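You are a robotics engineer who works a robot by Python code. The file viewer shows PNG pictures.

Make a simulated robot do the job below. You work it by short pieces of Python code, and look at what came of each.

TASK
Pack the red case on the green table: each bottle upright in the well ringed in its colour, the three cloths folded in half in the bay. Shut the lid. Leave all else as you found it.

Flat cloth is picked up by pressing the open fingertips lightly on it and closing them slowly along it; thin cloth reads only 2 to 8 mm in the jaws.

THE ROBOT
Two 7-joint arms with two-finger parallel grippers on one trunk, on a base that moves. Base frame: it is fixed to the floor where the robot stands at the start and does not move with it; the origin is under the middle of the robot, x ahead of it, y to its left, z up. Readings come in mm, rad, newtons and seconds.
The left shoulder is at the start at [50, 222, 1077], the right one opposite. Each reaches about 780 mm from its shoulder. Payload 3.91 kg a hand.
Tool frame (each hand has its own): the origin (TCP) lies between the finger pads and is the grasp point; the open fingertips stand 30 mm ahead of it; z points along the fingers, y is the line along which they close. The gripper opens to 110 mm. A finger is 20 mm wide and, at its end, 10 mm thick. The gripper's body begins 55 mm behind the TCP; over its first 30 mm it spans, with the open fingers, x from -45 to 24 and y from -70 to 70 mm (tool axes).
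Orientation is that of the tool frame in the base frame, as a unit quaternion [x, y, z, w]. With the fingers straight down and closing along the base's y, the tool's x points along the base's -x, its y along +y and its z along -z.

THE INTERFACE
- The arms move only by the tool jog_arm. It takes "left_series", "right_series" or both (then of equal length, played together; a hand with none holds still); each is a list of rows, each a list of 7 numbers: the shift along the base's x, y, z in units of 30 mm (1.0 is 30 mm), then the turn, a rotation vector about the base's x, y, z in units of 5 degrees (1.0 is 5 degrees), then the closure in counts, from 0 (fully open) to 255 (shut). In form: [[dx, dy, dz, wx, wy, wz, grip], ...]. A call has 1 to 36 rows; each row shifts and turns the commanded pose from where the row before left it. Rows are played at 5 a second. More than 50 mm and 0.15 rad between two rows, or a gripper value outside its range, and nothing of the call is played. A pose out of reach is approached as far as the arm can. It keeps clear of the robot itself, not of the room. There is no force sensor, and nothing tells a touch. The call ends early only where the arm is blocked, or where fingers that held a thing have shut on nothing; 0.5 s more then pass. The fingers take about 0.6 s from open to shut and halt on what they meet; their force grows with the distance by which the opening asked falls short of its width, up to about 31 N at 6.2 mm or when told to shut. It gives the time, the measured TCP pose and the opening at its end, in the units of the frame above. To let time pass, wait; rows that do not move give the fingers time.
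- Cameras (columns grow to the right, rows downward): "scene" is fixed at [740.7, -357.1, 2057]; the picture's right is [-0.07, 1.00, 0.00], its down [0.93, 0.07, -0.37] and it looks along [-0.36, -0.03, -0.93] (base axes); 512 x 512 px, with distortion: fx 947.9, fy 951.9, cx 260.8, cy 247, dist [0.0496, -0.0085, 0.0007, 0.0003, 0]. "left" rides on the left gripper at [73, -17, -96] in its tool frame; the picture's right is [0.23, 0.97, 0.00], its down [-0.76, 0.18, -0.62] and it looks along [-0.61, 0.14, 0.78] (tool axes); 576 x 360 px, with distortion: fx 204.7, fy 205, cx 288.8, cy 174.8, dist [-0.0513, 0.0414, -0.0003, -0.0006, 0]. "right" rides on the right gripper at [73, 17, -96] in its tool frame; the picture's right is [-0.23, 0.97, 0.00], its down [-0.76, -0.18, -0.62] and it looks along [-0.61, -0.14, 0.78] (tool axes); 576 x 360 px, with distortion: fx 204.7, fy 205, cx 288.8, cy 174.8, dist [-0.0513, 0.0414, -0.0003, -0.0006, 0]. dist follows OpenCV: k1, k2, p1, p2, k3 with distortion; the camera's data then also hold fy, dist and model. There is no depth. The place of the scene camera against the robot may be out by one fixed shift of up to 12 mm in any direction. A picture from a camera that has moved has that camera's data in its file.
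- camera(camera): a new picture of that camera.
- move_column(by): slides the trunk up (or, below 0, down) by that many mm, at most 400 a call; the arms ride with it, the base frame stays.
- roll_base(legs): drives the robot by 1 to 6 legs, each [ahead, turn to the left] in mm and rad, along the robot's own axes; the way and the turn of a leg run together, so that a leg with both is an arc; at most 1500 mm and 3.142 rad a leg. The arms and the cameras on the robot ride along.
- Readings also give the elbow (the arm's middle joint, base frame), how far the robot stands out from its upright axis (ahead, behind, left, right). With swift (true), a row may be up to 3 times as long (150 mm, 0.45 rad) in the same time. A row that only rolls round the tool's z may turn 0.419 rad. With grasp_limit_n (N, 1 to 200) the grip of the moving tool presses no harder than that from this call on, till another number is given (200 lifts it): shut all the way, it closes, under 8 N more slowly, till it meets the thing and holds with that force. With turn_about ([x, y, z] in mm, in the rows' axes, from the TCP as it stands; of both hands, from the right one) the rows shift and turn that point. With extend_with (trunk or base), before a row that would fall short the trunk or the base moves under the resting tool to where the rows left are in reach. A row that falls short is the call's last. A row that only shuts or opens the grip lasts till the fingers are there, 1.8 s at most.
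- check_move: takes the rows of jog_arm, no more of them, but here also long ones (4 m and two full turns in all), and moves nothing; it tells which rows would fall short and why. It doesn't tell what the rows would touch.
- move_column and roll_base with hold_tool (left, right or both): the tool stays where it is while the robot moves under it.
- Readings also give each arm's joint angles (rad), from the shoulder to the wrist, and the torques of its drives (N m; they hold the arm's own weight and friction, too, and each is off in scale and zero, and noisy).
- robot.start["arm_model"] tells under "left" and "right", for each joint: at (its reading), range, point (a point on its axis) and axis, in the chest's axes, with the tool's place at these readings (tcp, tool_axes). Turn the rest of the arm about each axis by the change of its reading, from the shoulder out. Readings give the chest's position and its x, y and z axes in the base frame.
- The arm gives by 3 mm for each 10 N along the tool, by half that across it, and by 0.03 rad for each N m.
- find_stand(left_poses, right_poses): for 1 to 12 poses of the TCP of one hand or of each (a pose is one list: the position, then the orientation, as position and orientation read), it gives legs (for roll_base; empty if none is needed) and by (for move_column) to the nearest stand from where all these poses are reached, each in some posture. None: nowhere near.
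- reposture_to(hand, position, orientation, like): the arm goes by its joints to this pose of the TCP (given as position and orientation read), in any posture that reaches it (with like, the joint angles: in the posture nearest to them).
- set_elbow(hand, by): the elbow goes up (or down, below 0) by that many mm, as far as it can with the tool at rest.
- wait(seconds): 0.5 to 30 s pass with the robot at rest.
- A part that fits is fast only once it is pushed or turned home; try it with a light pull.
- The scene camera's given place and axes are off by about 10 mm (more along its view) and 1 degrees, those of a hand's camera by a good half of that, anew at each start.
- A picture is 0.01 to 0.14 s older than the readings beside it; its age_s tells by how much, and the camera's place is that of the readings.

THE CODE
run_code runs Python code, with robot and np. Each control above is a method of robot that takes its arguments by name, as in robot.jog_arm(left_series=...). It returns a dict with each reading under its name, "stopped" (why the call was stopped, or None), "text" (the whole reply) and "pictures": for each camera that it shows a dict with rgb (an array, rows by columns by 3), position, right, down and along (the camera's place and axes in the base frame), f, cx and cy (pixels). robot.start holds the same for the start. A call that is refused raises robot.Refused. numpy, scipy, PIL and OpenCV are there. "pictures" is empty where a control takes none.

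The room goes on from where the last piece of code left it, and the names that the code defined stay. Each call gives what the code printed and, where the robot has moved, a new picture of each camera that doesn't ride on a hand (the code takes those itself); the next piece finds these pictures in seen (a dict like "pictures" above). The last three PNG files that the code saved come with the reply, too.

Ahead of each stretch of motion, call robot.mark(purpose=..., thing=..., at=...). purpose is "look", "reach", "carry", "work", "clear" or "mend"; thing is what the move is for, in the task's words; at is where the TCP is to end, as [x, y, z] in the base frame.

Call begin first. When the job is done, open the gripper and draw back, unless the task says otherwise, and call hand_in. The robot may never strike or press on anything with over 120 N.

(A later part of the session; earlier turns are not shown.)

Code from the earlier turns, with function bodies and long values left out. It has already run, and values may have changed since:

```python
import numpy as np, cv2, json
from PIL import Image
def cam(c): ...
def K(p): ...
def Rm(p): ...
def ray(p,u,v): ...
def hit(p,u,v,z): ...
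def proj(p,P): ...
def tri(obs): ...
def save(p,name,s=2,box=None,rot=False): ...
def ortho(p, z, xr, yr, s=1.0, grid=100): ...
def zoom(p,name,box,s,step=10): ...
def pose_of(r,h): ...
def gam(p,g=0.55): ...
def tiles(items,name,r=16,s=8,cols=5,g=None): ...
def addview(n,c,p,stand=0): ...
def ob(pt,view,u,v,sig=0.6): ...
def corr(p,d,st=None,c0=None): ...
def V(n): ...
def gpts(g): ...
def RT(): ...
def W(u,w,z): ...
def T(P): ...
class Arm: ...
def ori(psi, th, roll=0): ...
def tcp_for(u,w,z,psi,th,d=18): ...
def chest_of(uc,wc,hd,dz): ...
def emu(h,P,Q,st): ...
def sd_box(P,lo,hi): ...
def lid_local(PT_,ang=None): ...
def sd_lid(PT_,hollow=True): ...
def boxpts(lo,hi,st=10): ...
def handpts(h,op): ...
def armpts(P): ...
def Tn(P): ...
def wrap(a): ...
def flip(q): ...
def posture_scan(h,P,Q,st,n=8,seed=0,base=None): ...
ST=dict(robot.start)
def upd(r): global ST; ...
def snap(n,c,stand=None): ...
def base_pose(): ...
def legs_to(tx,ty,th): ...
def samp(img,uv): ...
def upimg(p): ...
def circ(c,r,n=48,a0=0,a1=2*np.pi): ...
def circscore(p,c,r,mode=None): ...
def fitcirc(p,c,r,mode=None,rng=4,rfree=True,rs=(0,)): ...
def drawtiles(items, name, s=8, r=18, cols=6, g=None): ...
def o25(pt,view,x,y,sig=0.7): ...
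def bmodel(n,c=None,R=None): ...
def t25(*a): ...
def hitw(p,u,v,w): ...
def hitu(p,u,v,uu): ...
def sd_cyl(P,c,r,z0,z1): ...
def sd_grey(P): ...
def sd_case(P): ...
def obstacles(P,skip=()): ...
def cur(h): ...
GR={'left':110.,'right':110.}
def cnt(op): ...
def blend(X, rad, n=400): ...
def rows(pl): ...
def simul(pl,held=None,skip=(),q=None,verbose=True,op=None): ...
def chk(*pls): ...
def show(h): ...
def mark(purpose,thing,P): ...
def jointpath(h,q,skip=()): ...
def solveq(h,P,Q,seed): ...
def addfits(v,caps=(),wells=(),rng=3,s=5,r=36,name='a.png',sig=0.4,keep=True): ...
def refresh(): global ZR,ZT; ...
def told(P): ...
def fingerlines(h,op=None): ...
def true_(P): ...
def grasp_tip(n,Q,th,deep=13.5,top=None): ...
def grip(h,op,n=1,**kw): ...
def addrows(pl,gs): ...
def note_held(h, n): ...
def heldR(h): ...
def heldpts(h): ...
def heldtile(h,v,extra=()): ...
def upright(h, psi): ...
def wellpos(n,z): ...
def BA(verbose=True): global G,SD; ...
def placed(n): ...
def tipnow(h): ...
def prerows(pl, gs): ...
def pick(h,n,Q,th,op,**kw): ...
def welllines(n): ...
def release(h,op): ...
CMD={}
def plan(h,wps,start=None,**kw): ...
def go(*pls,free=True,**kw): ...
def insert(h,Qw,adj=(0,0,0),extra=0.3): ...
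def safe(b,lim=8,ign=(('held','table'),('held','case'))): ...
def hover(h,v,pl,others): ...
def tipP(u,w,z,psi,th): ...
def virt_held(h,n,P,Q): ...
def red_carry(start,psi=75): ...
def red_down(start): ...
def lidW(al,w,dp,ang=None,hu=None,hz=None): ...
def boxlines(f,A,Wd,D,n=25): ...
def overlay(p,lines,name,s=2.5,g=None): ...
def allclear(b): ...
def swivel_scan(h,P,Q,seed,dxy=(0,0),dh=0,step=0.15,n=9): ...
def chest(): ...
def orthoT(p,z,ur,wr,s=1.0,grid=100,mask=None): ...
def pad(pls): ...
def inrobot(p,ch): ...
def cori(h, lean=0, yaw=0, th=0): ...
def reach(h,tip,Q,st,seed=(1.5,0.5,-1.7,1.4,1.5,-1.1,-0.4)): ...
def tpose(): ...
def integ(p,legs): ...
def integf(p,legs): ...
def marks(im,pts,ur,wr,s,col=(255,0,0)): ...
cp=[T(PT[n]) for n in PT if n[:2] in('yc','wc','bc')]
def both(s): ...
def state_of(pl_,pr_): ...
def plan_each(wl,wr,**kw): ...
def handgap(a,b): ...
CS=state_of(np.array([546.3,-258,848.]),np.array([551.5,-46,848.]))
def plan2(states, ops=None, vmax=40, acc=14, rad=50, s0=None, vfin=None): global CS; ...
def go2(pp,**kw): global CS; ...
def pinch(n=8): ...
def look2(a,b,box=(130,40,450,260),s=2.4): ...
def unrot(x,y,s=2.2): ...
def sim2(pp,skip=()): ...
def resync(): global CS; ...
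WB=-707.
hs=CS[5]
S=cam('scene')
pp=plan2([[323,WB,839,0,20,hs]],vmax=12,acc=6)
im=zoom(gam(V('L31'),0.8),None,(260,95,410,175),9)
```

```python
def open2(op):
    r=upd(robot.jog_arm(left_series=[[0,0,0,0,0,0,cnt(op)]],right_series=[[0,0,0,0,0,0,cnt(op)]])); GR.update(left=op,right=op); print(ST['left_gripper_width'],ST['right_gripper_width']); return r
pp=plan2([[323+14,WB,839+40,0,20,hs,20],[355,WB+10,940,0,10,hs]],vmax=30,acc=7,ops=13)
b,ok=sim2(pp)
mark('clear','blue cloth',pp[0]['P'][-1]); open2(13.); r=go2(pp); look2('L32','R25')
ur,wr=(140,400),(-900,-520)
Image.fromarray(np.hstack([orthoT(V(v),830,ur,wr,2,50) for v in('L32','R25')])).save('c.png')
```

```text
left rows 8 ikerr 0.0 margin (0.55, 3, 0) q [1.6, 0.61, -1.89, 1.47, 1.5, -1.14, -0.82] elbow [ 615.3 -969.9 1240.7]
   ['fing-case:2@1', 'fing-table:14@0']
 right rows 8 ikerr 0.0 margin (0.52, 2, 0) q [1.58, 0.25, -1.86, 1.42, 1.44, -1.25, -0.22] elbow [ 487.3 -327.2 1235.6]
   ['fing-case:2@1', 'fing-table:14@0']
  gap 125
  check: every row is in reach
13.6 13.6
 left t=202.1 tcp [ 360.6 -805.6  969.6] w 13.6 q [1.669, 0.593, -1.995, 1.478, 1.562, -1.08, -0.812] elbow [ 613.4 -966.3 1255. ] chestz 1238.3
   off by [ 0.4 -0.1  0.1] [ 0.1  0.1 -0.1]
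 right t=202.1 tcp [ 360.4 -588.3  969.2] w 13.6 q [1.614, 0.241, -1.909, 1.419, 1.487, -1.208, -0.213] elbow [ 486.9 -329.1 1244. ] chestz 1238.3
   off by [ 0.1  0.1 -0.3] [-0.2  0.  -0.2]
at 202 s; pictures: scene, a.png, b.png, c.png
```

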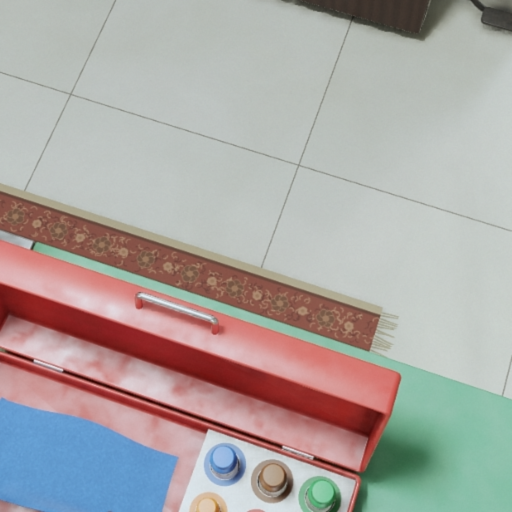

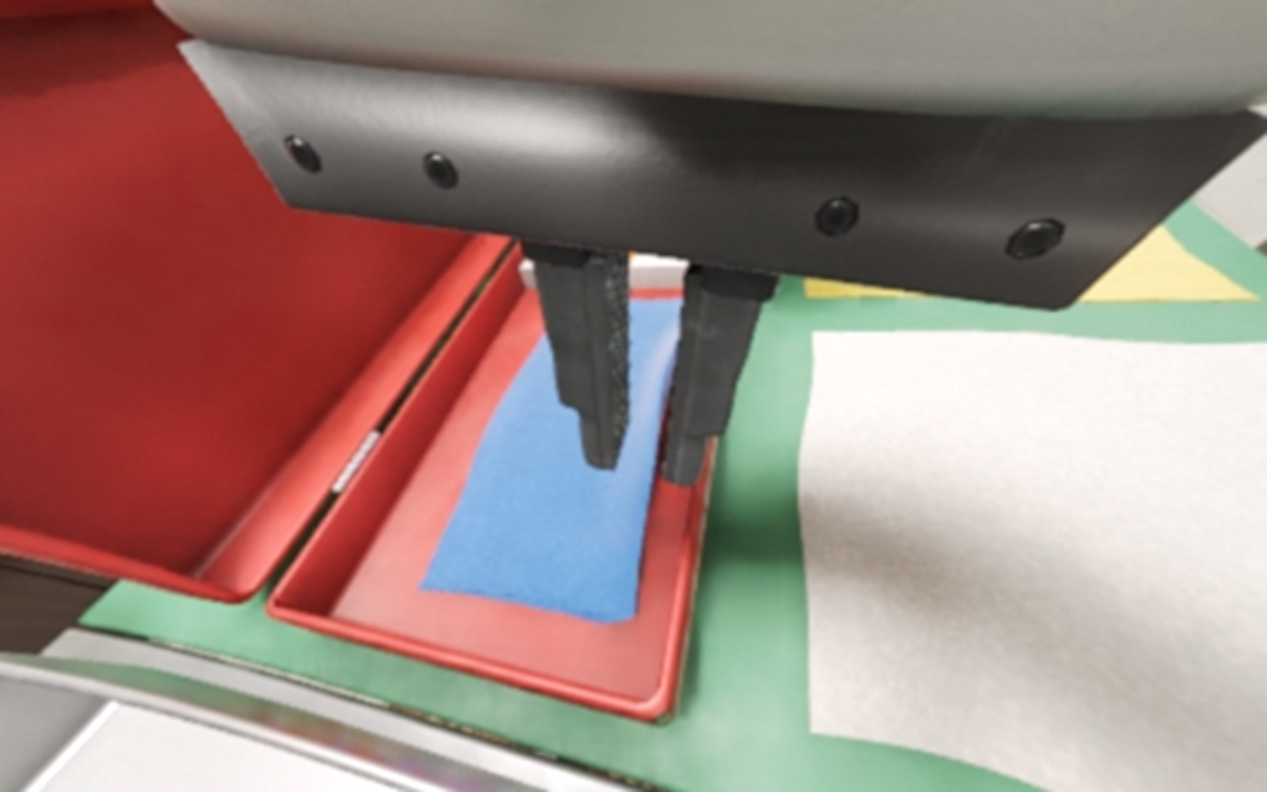

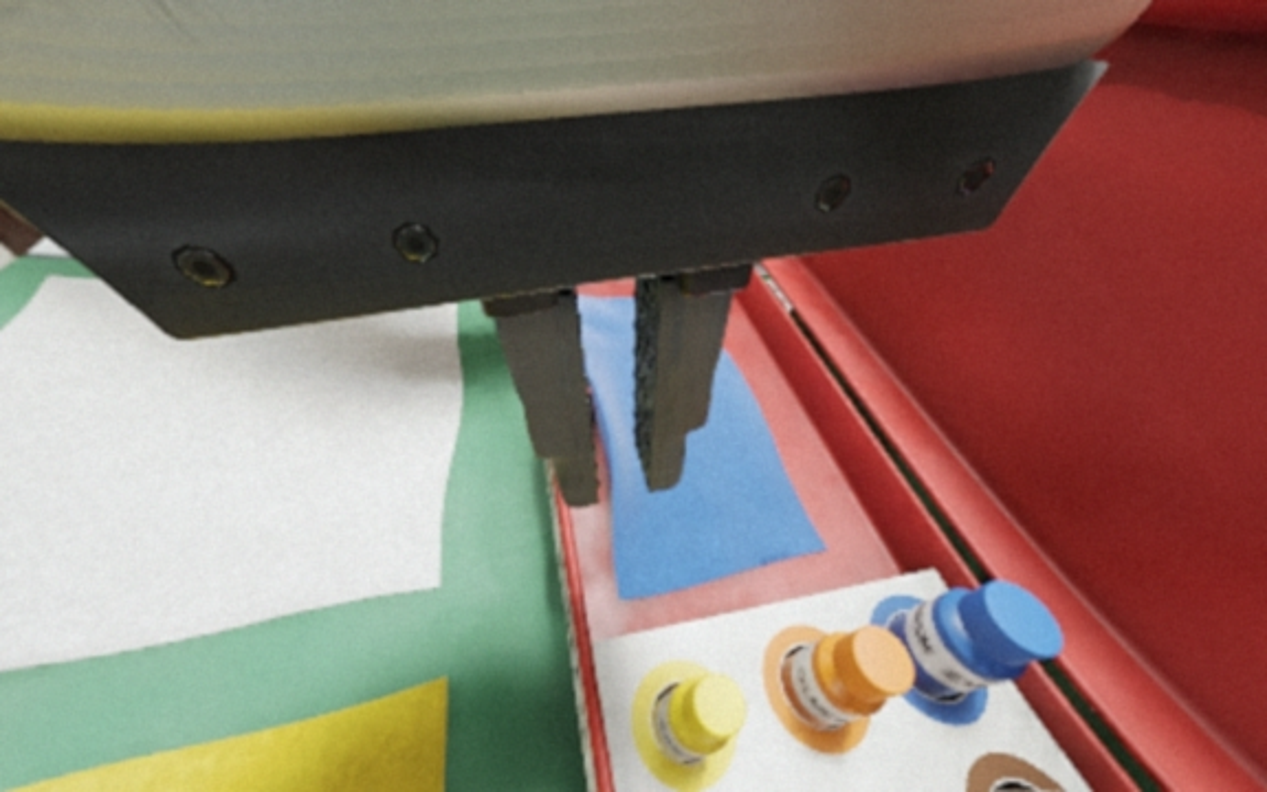

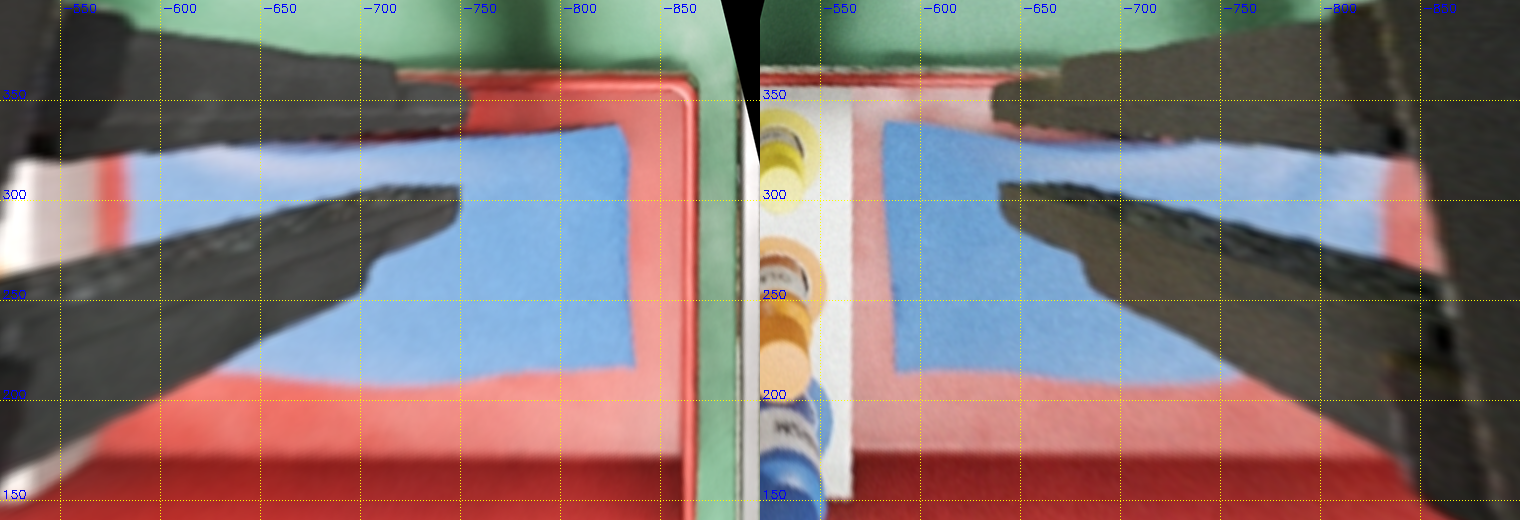

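```python
def ramp(pp,op,n0=0,n1=None):
    for p_ in pp:
        N=len(p_['g']); n1_=n1 or min(N-1,5); p_['g']=np.interp(np.arange(N),[n0,n1_],[GR[p_['h']],op])
    return pp
s=state_of(np.array([547.5,-549.5,846.]),np.array([552.7,-331.5,846.]))
pp=ramp(plan2([[*(s[:2]-[10,20]),925,s[3],0,s[5],90],s],vmax=44),44)
b,ok=sim2(pp)
if ok and all(safe(x,18) for x in b):
    mark('reach','yellow cloth',pp[0]['P'][-1]); r=go2(pp)
    snap('L33','left'); snap('R26','right'); ur,wr=(380,720),(-620,-260)
    Image.fromarray(np.hstack([marks(orthoT(V(v),820.5,ur,wr,2,50),cp,ur,wr,2) for v in('L33','R26')])).save('c.png')
```

```text
left rows 12 ikerr 0.0 margin (0.44, 2, 12) q [1.41, 0.03, -2.0, 1.7, 1.34, -1.17, 0.02] elbow [ 555.  -813.6 1182.5]
   ['fing-table:27@12']
 right rows 12 ikerr 0.0 margin (0.21, 4, 9) q [1.45, 1.18, -2.16, 2.25, 1.05, -1.08, -0.19] elbow [ 623.   -92.2 1211.4]
   ['fing-table:27@12']
  gap 125
  check: every row is in reach
 left t=205.5 tcp [ 547.6 -549.9  876. ] w 44.4 q [1.461, 0.007, -2.054, 1.705, 1.375, -1.114, 0.04] elbow [ 552.4 -806.7 1197. ] chestz 1239.3
   off by [ 0.1 -0.4  0. ] [-0.   0.3  0.1]
 right t=205.5 tcp [ 551.7 -331.4  875.8] w 44.4 q [1.433, 1.182, -2.147, 2.244, 1.038, -1.077, -0.194] elbow [ 623.5  -92.  1211. ] chestz 1239.3
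   off by [-1.   0.1 -0.2] [ 0.   0.3 -0. ]
at 206 s; pictures: scene, c.png
```

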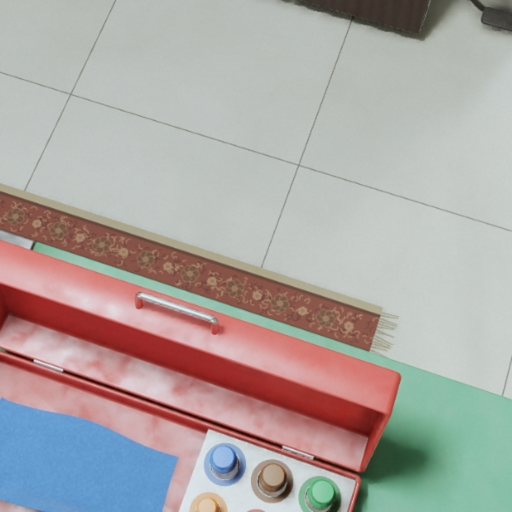

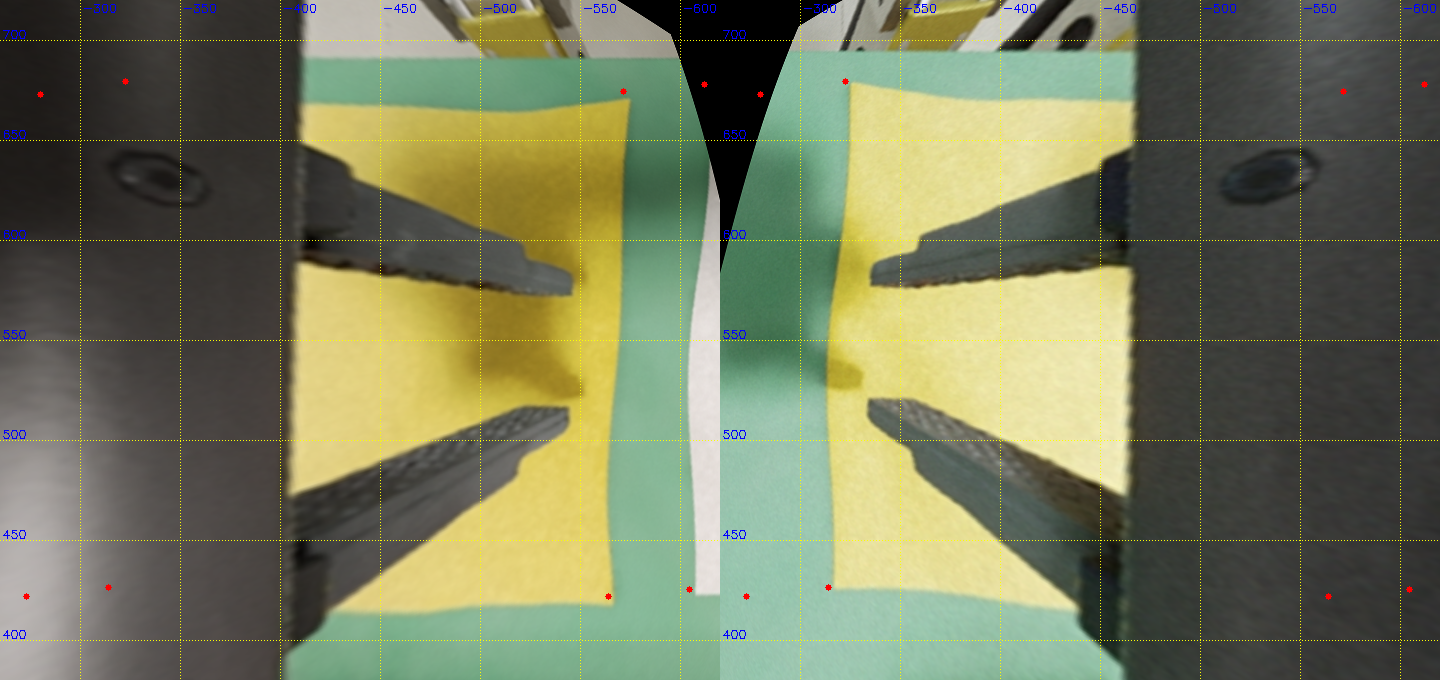

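```python
import inspect
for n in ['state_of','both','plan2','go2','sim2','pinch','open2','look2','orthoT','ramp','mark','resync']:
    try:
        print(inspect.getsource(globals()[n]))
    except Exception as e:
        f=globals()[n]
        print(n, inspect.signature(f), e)
print(CS); 
show()
```

```text
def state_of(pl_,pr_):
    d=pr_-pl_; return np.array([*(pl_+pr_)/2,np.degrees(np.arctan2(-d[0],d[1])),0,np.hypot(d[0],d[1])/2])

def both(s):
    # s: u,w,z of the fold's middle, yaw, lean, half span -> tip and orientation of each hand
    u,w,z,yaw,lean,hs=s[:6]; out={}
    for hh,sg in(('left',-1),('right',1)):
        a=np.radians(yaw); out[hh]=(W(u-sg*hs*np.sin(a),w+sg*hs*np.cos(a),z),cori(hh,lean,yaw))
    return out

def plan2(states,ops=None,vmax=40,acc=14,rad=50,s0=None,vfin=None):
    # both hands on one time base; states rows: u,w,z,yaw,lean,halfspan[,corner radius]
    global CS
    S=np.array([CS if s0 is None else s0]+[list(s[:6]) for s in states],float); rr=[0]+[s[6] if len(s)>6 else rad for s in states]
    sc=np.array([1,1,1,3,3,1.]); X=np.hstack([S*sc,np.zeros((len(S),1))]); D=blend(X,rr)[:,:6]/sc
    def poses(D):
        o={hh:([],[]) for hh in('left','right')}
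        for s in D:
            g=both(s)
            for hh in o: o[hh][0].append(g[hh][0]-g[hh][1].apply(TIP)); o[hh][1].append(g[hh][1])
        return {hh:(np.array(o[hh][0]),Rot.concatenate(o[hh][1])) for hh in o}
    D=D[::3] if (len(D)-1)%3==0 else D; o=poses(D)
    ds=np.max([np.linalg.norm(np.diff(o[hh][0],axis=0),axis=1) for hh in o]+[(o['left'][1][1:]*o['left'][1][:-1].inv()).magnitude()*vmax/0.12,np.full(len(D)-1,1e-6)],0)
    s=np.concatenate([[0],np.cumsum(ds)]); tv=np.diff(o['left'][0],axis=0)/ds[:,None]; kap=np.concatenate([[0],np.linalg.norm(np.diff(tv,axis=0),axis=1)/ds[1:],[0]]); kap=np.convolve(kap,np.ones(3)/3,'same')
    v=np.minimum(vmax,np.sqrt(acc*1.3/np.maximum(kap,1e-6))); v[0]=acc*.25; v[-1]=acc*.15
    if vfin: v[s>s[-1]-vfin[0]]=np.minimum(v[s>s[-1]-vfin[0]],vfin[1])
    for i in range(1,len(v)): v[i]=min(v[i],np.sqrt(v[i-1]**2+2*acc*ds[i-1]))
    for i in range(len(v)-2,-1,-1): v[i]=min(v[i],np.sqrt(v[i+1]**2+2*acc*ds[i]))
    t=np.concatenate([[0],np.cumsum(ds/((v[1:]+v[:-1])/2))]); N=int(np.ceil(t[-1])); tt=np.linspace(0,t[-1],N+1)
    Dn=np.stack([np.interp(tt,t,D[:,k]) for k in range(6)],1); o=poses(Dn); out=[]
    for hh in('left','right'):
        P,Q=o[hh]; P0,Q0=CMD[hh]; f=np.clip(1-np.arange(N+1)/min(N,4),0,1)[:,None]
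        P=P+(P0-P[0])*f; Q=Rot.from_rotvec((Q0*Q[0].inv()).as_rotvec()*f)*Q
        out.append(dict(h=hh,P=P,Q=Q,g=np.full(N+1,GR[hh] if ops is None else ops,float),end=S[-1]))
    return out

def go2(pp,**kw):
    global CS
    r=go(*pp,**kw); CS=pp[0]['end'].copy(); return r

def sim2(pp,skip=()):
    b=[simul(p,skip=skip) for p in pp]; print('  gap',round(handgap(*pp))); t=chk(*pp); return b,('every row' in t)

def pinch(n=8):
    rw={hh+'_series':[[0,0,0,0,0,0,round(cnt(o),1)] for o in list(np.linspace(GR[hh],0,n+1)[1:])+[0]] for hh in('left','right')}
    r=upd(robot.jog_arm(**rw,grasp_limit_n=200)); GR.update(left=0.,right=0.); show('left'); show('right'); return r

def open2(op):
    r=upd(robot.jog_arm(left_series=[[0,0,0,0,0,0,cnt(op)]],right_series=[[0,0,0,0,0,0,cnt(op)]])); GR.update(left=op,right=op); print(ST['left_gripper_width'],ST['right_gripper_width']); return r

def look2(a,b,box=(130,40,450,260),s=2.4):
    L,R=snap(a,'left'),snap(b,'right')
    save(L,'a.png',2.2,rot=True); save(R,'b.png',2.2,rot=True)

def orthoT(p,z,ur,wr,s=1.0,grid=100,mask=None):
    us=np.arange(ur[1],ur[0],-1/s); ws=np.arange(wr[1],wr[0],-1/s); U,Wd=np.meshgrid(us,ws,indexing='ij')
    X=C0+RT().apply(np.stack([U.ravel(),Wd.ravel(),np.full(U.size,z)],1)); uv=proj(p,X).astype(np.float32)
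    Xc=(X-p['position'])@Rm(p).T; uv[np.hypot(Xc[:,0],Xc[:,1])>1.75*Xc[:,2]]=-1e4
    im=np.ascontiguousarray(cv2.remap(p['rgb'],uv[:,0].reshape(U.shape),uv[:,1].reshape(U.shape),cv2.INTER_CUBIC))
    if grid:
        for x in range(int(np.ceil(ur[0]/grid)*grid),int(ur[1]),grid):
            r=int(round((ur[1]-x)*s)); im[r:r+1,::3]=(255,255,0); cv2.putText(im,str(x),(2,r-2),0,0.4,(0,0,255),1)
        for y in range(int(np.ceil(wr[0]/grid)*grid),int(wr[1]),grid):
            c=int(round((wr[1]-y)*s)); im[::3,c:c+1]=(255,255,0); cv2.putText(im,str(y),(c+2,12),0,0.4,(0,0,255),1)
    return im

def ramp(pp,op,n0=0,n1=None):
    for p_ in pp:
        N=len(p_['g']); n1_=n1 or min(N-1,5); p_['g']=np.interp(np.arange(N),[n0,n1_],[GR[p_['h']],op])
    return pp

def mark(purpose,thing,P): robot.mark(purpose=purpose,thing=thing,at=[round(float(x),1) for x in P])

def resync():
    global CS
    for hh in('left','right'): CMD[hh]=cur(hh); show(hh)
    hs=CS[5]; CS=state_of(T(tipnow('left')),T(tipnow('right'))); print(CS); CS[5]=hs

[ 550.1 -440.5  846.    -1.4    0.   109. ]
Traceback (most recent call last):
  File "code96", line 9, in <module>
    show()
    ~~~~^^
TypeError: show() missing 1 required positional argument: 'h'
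at 206 s; pictures: none, as the robot has not moved
```

```python
show('left');show('right')
L,R=snap('L34','left'),snap('R27','right')
from PIL import Image
a=orthoT(L,821,(380,720),(-680,-280),s=2,grid=50); b=orthoT(R,821,(380,720),(-600,-200),s=2,grid=50)
Image.fromarray(np.hstack([a,b])).save('a.png')
save(L,'b.png',2.0,rot=True); save(R,'c.png',2.0,rot=True)
```

```text
left t=205.5 tcp [ 547.6 -549.9  876. ] w 44.4 q [1.461, 0.007, -2.054, 1.705, 1.375, -1.114, 0.04] elbow [ 552.4 -806.7 1197. ] chestz 1239.3
 right t=205.5 tcp [ 551.7 -331.4  875.8] w 44.4 q [1.433, 1.182, -2.147, 2.244, 1.038, -1.077, -0.194] elbow [ 623.5  -92.  1211. ] chestz 1239.3
at 206 s; pictures: a.png, b.png, c.png
```

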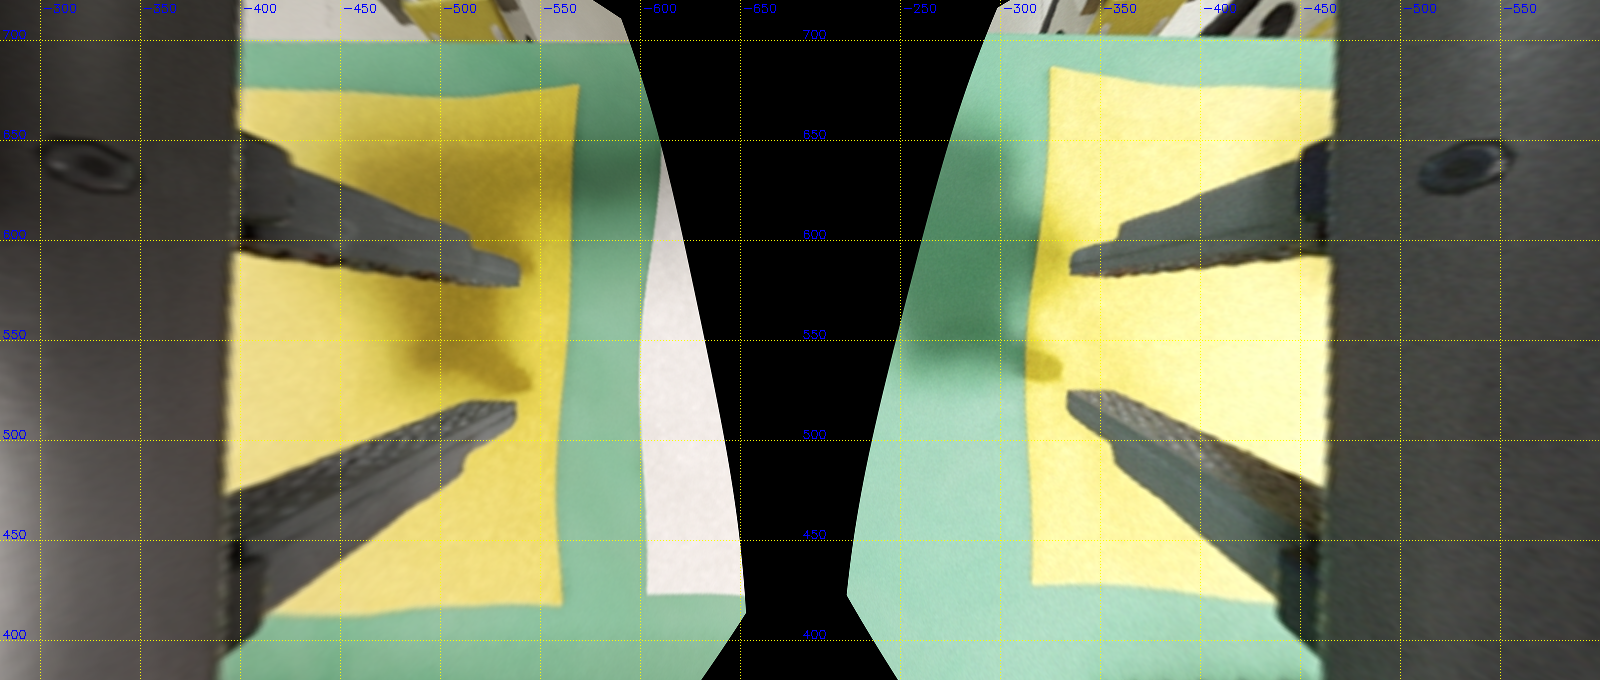

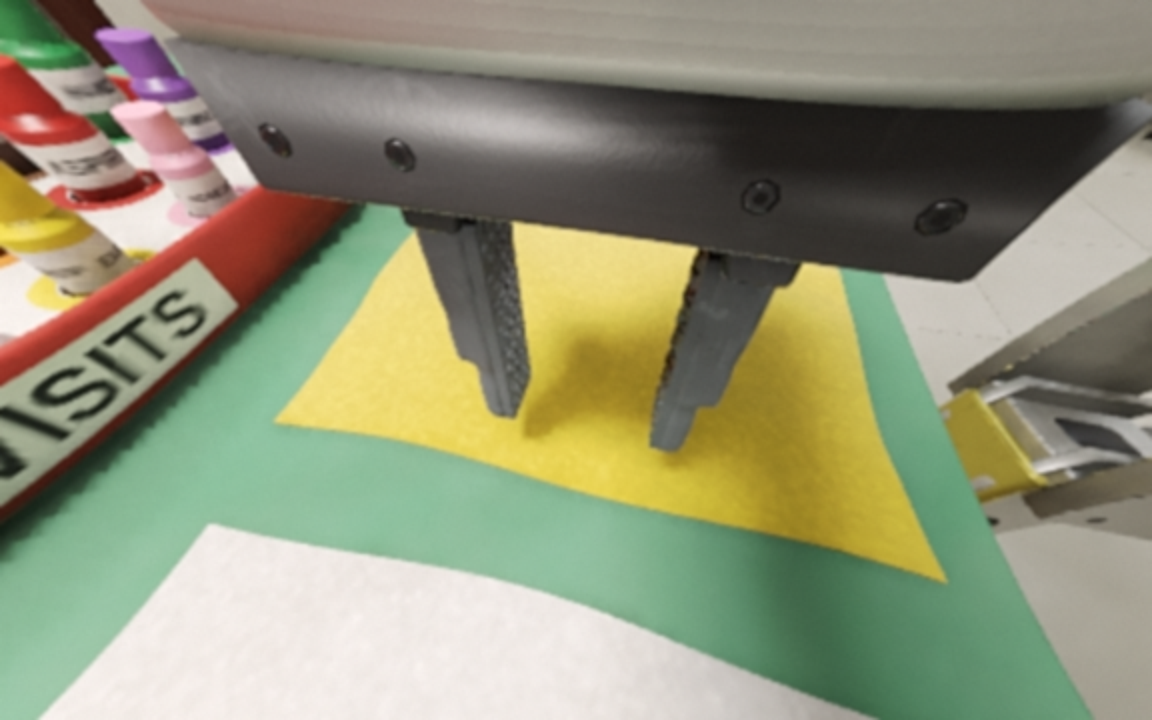

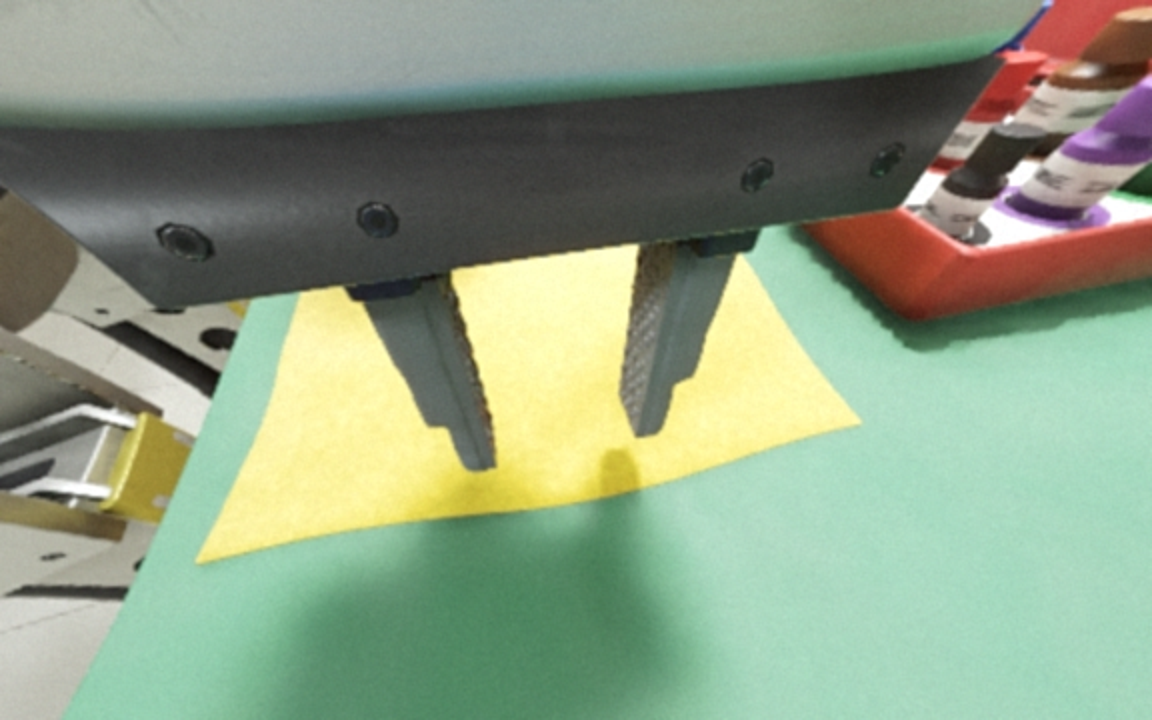

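```python
print([ (k, np.round(T(V(k)['position']),0).tolist()) for k in ['L30','L31','L32','L33','L34','R23','R24','R25','R26','R27']])
ims=[]
for k in ['L31','L32','L33']:
    ims.append(orthoT(V(k),821,(380,720),(-640,-280),s=1.5,grid=50))
ims2=[]
for k in ['R24','R25','R26']:
    ims2.append(orthoT(V(k),821,(380,720),(-640,-280),s=1.5,grid=50))
Image.fromarray(np.vstack([np.hstack(ims),np.hstack(ims2)])).save('a.png')
```

```text
[('L30', [384.0, -891.0, 931.0]), ('L31', [377.0, -892.0, 947.0]), ('L32', [389.0, -882.0, 1056.0]), ('L33', [559.0, -626.0, 967.0]), ('L34', [559.0, -626.0, 967.0]), ('R23', [382.0, -525.0, 932.0]), ('R24', [376.0, -526.0, 947.0]), ('R25', [389.0, -515.0, 1055.0]), ('R26', [566.0, -259.0, 965.0]), ('R27', [566.0, -259.0, 965.0])]
at 206 s; pictures: a.png
```

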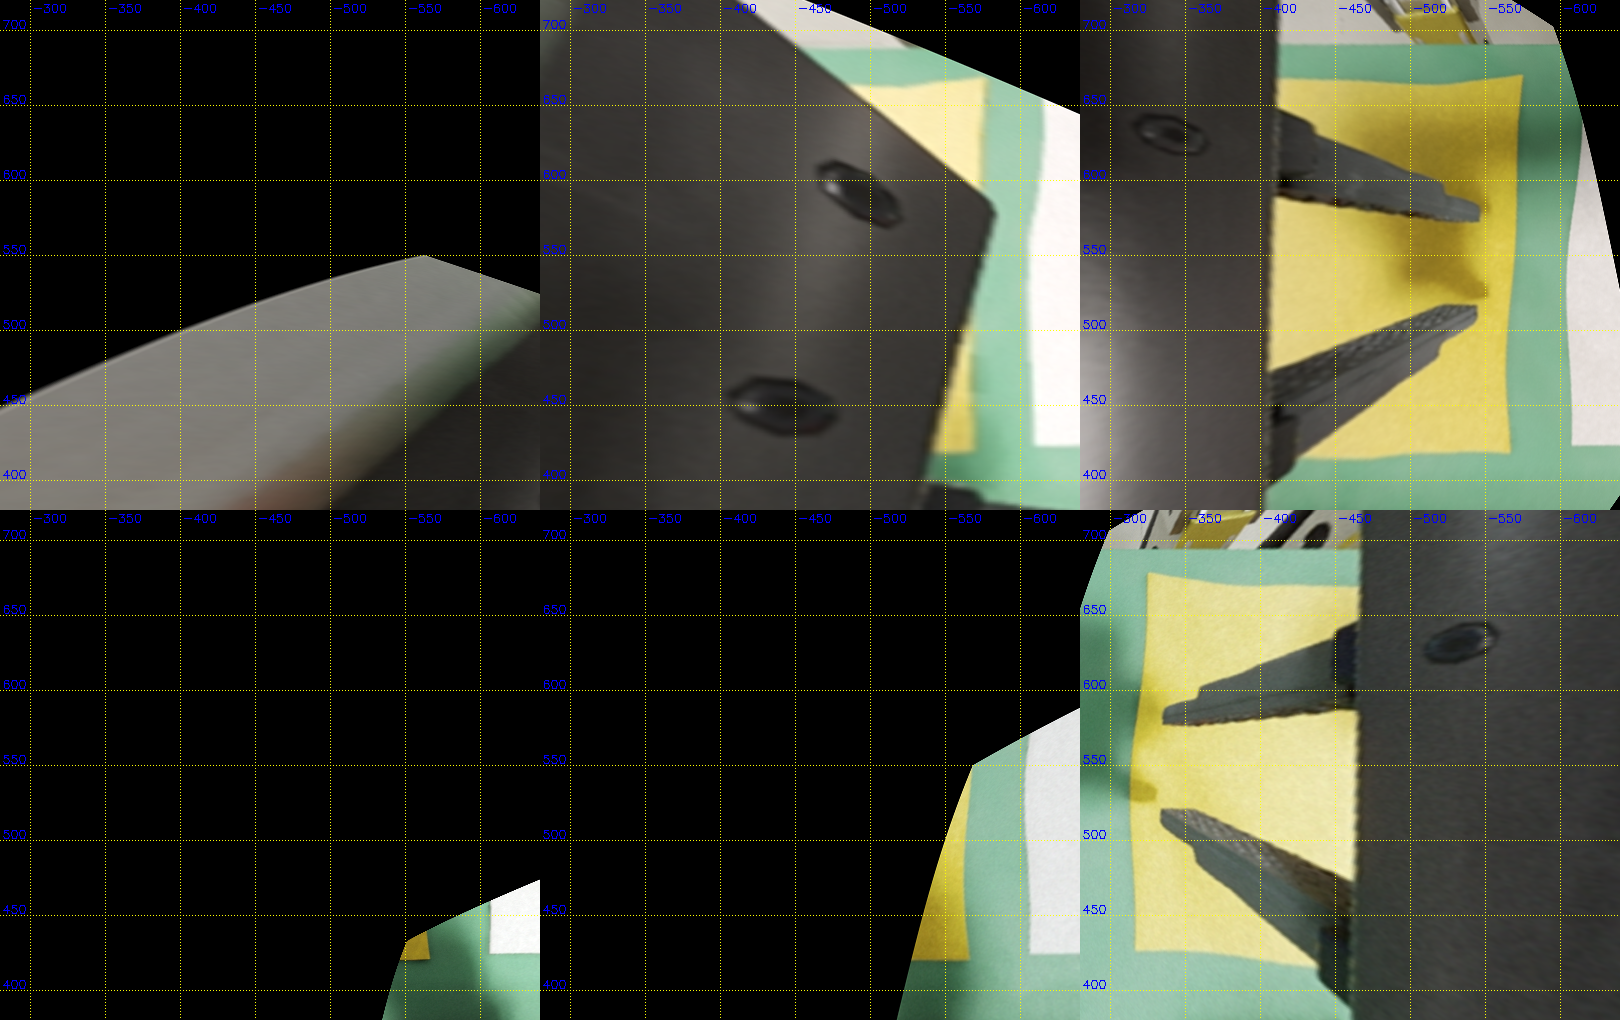

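```python
s=state_of(np.array([544.5,-550.5,818.3]),np.array([552.2,-333,818.3])); print(s)
pp=plan2([s+[0,0,8,0,0,0],s],vmax=14,acc=7,rad=4)
print(chk(*pp), len(pp[0]['g']))
mark('reach','yellow cloth',pp[0]['P'][-1])
go2(pp,free=False)
print(T(tipnow('left')),T(tipnow('right')))
mark('work','yellow cloth',pp[0]['P'][-1])
pinch()
look2('L35','R28')
```

```text
[ 548.4 -441.8  818.3   -2.     0.   108.8]
  check: every row is in reach
every row is in reach 5
 left t=206.5 tcp [ 544.2 -550.2  851.7] w 44.4 q [1.403, -0.005, -2.08, 1.635, 1.347, -1.082, -0.002] elbow [ 554.5 -803.  1180. ] chestz 1239.7
   off by [-0.3  0.3  3.4] [-0.  -0.2  0.2]
 right t=206.5 tcp [ 551.9 -333.2  851.7] w 44.4 q [1.367, 1.129, -2.154, 2.176, 0.997, -1.028, -0.161] elbow [ 613.3 -100.  1200. ] chestz 1239.7
   off by [-0.3 -0.2  3.4] [ 0.2 -0.   0.1]
[ 544.3 -550.2  821.7] [ 551.8 -333.1  821.7]
STOPPED: stopped in row 6 (left hand): the held thing left the tool; the commanded pose is now the measured one
 left t=209.5 tcp [ 544.  -549.6  851.8] w 11.6 q [1.405, -0.005, -2.08, 1.639, 1.346, -1.086, -0.003] elbow [ 554.3 -802.  1180. ] chestz 1239.0
 right t=209.5 tcp [ 552.2 -334.   852.3] w 13.6 q [1.365, 1.131, -2.149, 2.185, 0.991, -1.033, -0.147] elbow [ 614.2  -99.7 1199. ] chestz 1239.0
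at 210 s; pictures: scene, a.png, b.png
```

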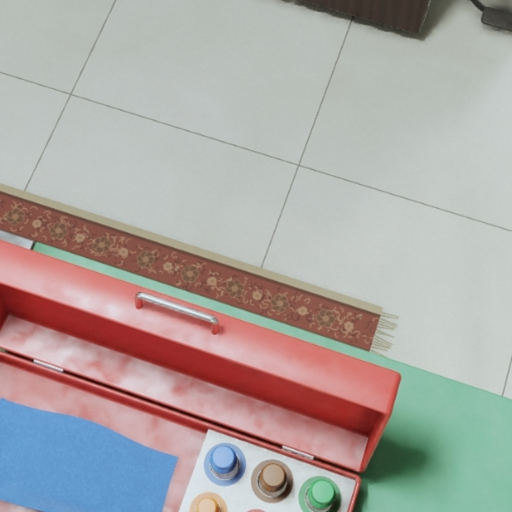

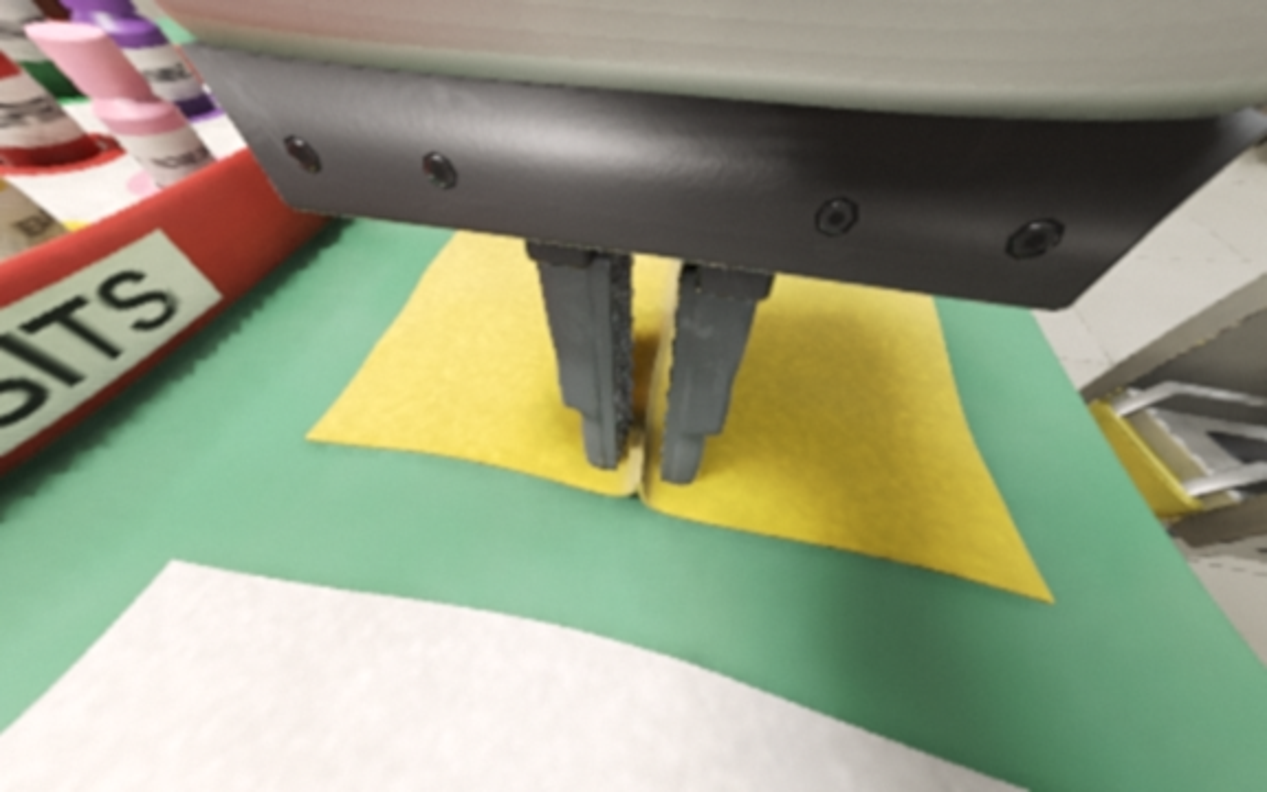

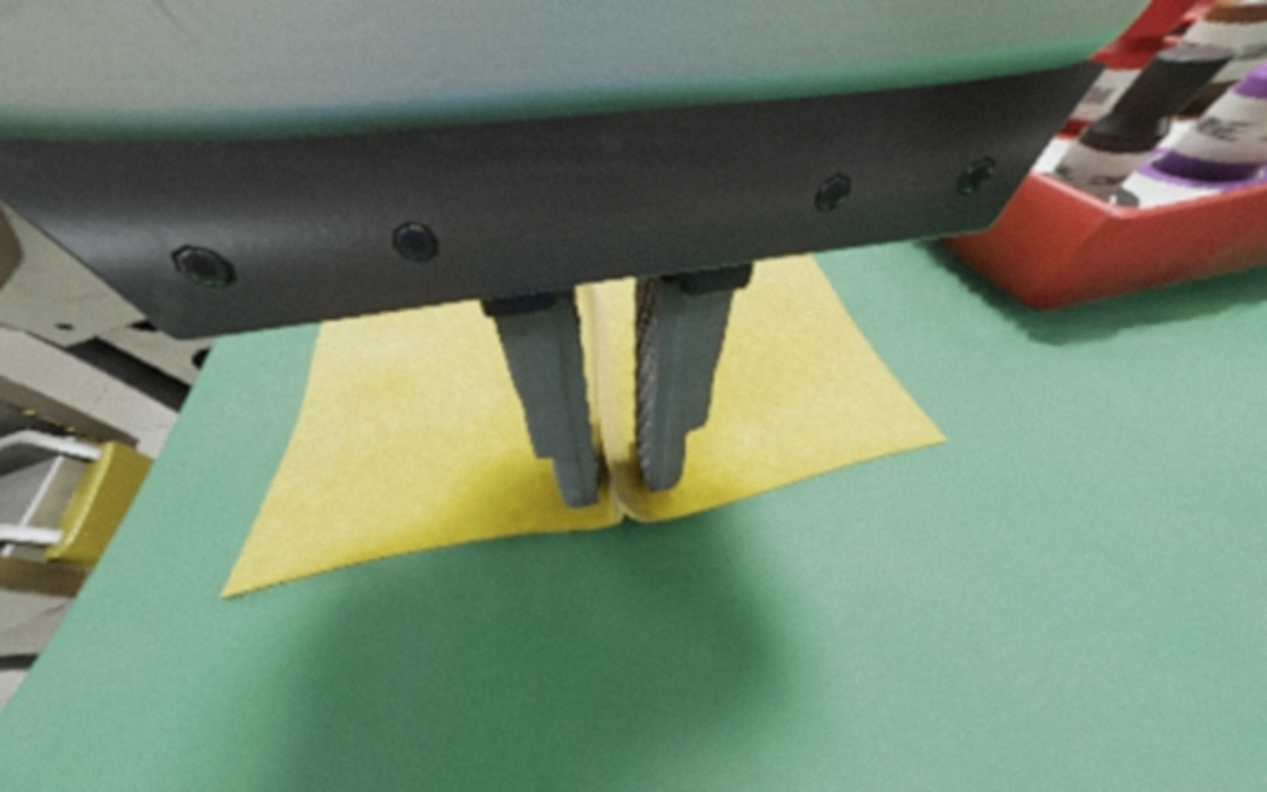

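```python
print([ (hh,T(CMD[hh][0])) for hh in CMD])
rw={hh+'_series':[[0,0,-1.5/30,0,0,0,round(cnt(6),1)],[0,0,0,0,0,0,255]] for hh in('left','right')}
r=upd(robot.jog_arm(**rw,grasp_limit_n=200)); GR.update(left=0.,right=0.)
for hh in CMD: CMD[hh]=(CMD[hh][0]+np.array([0,0,-1.5]),CMD[hh][1])
show('left'); show('right'); print([ (hh,T(CMD[hh][0])) for hh in CMD])
look2('L35','R28')
```

```text
[('left', array([ 544.5, -550.5,  848.3])), ('right', array([ 552.2, -333. ,  848.3]))]
 left t=214.8 tcp [ 543.8 -549.6  851.7] w 2.8 q [1.403, -0.007, -2.08, 1.637, 1.344, -1.086, -0.003] elbow [ 554.3 -802.  1180. ] chestz 1239.3
 right t=214.8 tcp [ 551.8 -334.2  851.8] w 2.4 q [1.363, 1.131, -2.149, 2.182, 0.99, -1.028, -0.147] elbow [ 614.2  -99.7 1199. ] chestz 1239.3
[('left', array([ 544.5, -550.5,  846.8])), ('right', array([ 552.2, -333. ,  846.8]))]
at 215 s; pictures: scene, a.png, b.png
```

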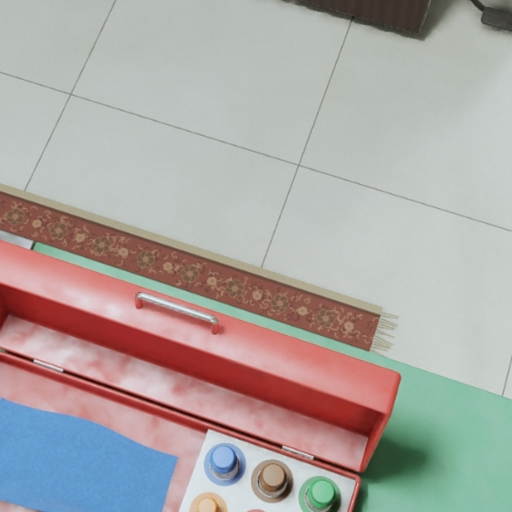

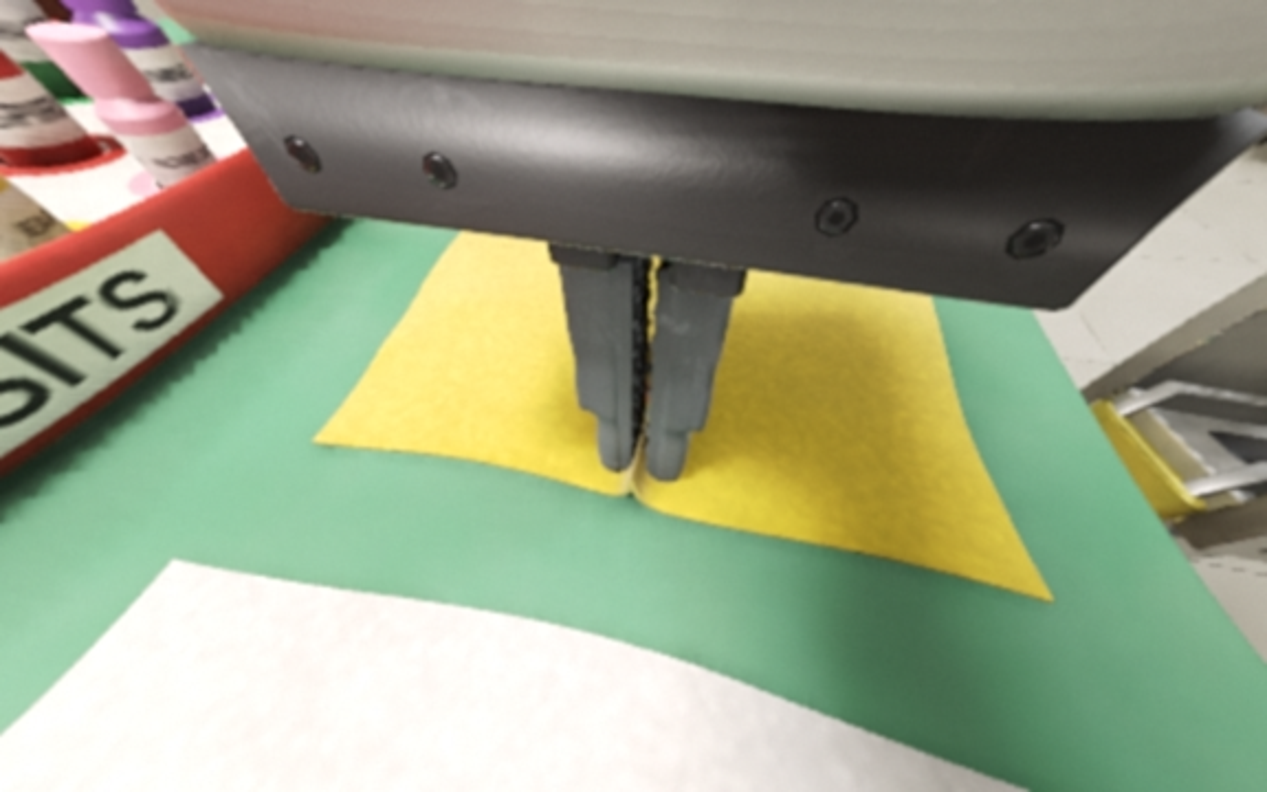

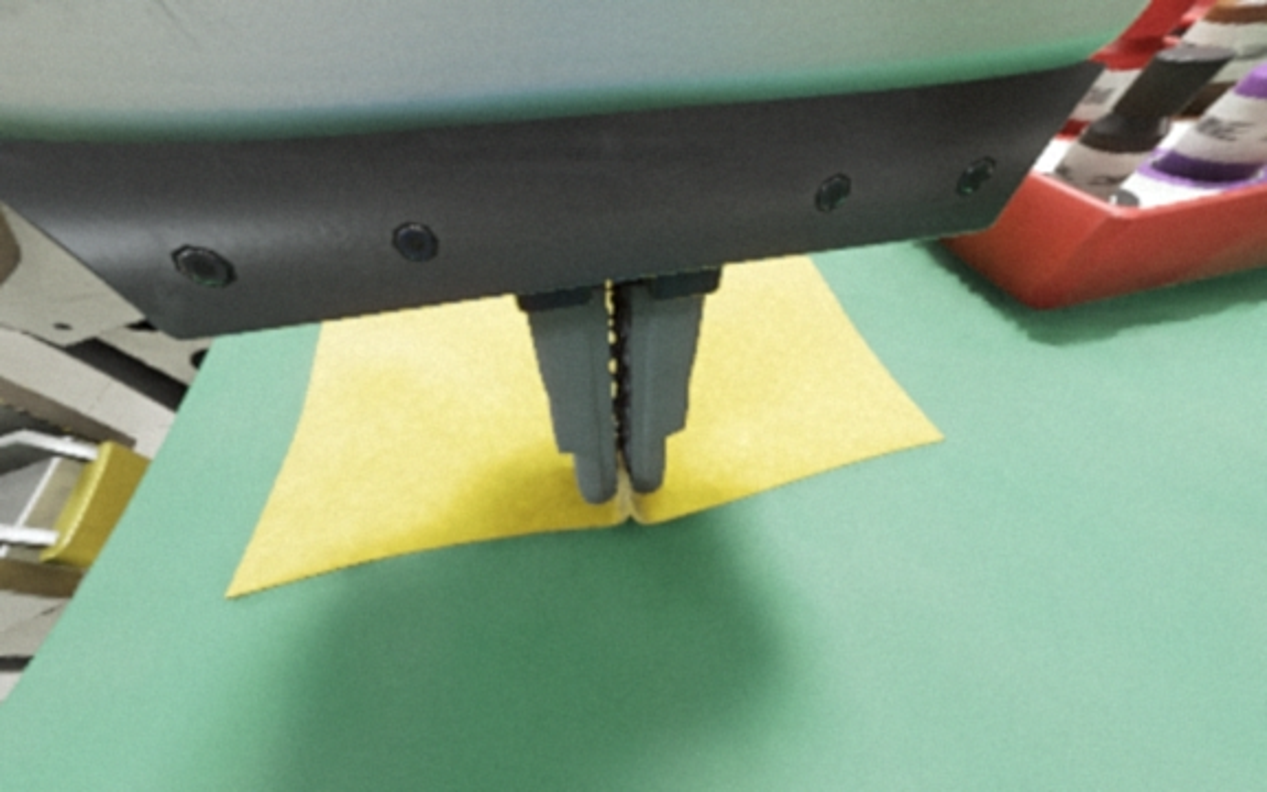

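```python
resync()
CMD['left']=(CMD['left'][0]+[0,0,-1.4],CMD['left'][1]); CMD['right']=(CMD['right'][0]+[0,0,-1.0],CMD['right'][1])
print(CS)
for k,pts in(('L35',[(313,441),(1053,601)]),('R28',[(227,597),(943,437)])):
    print(k,[T(hit(V(k),*unrot(*q),821)) for q in pts])
hs=CS[5]; WB=-707
pp=plan2([[CS[0],CS[1],1010,CS[3],0,hs]],vmax=26,acc=8)
print(len(pp[0]['g'])); print(sim2(pp)[1])
```

```text
left t=214.8 tcp [ 543.8 -549.6  851.7] w 2.8 q [1.403, -0.007, -2.08, 1.637, 1.344, -1.086, -0.003] elbow [ 554.3 -802.  1180. ] chestz 1239.3
 right t=214.8 tcp [ 551.8 -334.2  851.8] w 2.4 q [1.363, 1.131, -2.149, 2.182, 0.99, -1.028, -0.147] elbow [ 614.2  -99.7 1199. ] chestz 1239.3
[ 547.8 -442.   821.8   -2.1    0.   107.8]
[ 547.8 -442.   821.8   -2.1    0.   108.8]
L35 [array([ 436.1, -566.1,  821. ]), array([ 653.8, -574.3,  821. ])]
R28 [array([ 659.1, -323.7,  821. ]), array([ 444.6, -317.3,  821. ])]
12
 left rows 11 ikerr 0.0 margin (0.4, 2, 0) q [1.71, 0.11, -1.72, 1.87, 1.66, -1.4, -0.01] elbow [ 555.8 -835.4 1276.3]
   ['fing-table:1@0']
 right rows 11 ikerr 0.0 margin (0.06, 4, 11) q [1.73, 1.36, -1.79, 2.46, 1.55, -1.51, -0.3] elbow [ 665.4  -68.5 1248.4]
   ['fing-table:1@0']
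  gap 123
  check: every row is in reach
True
at 215 s; pictures: scene
```

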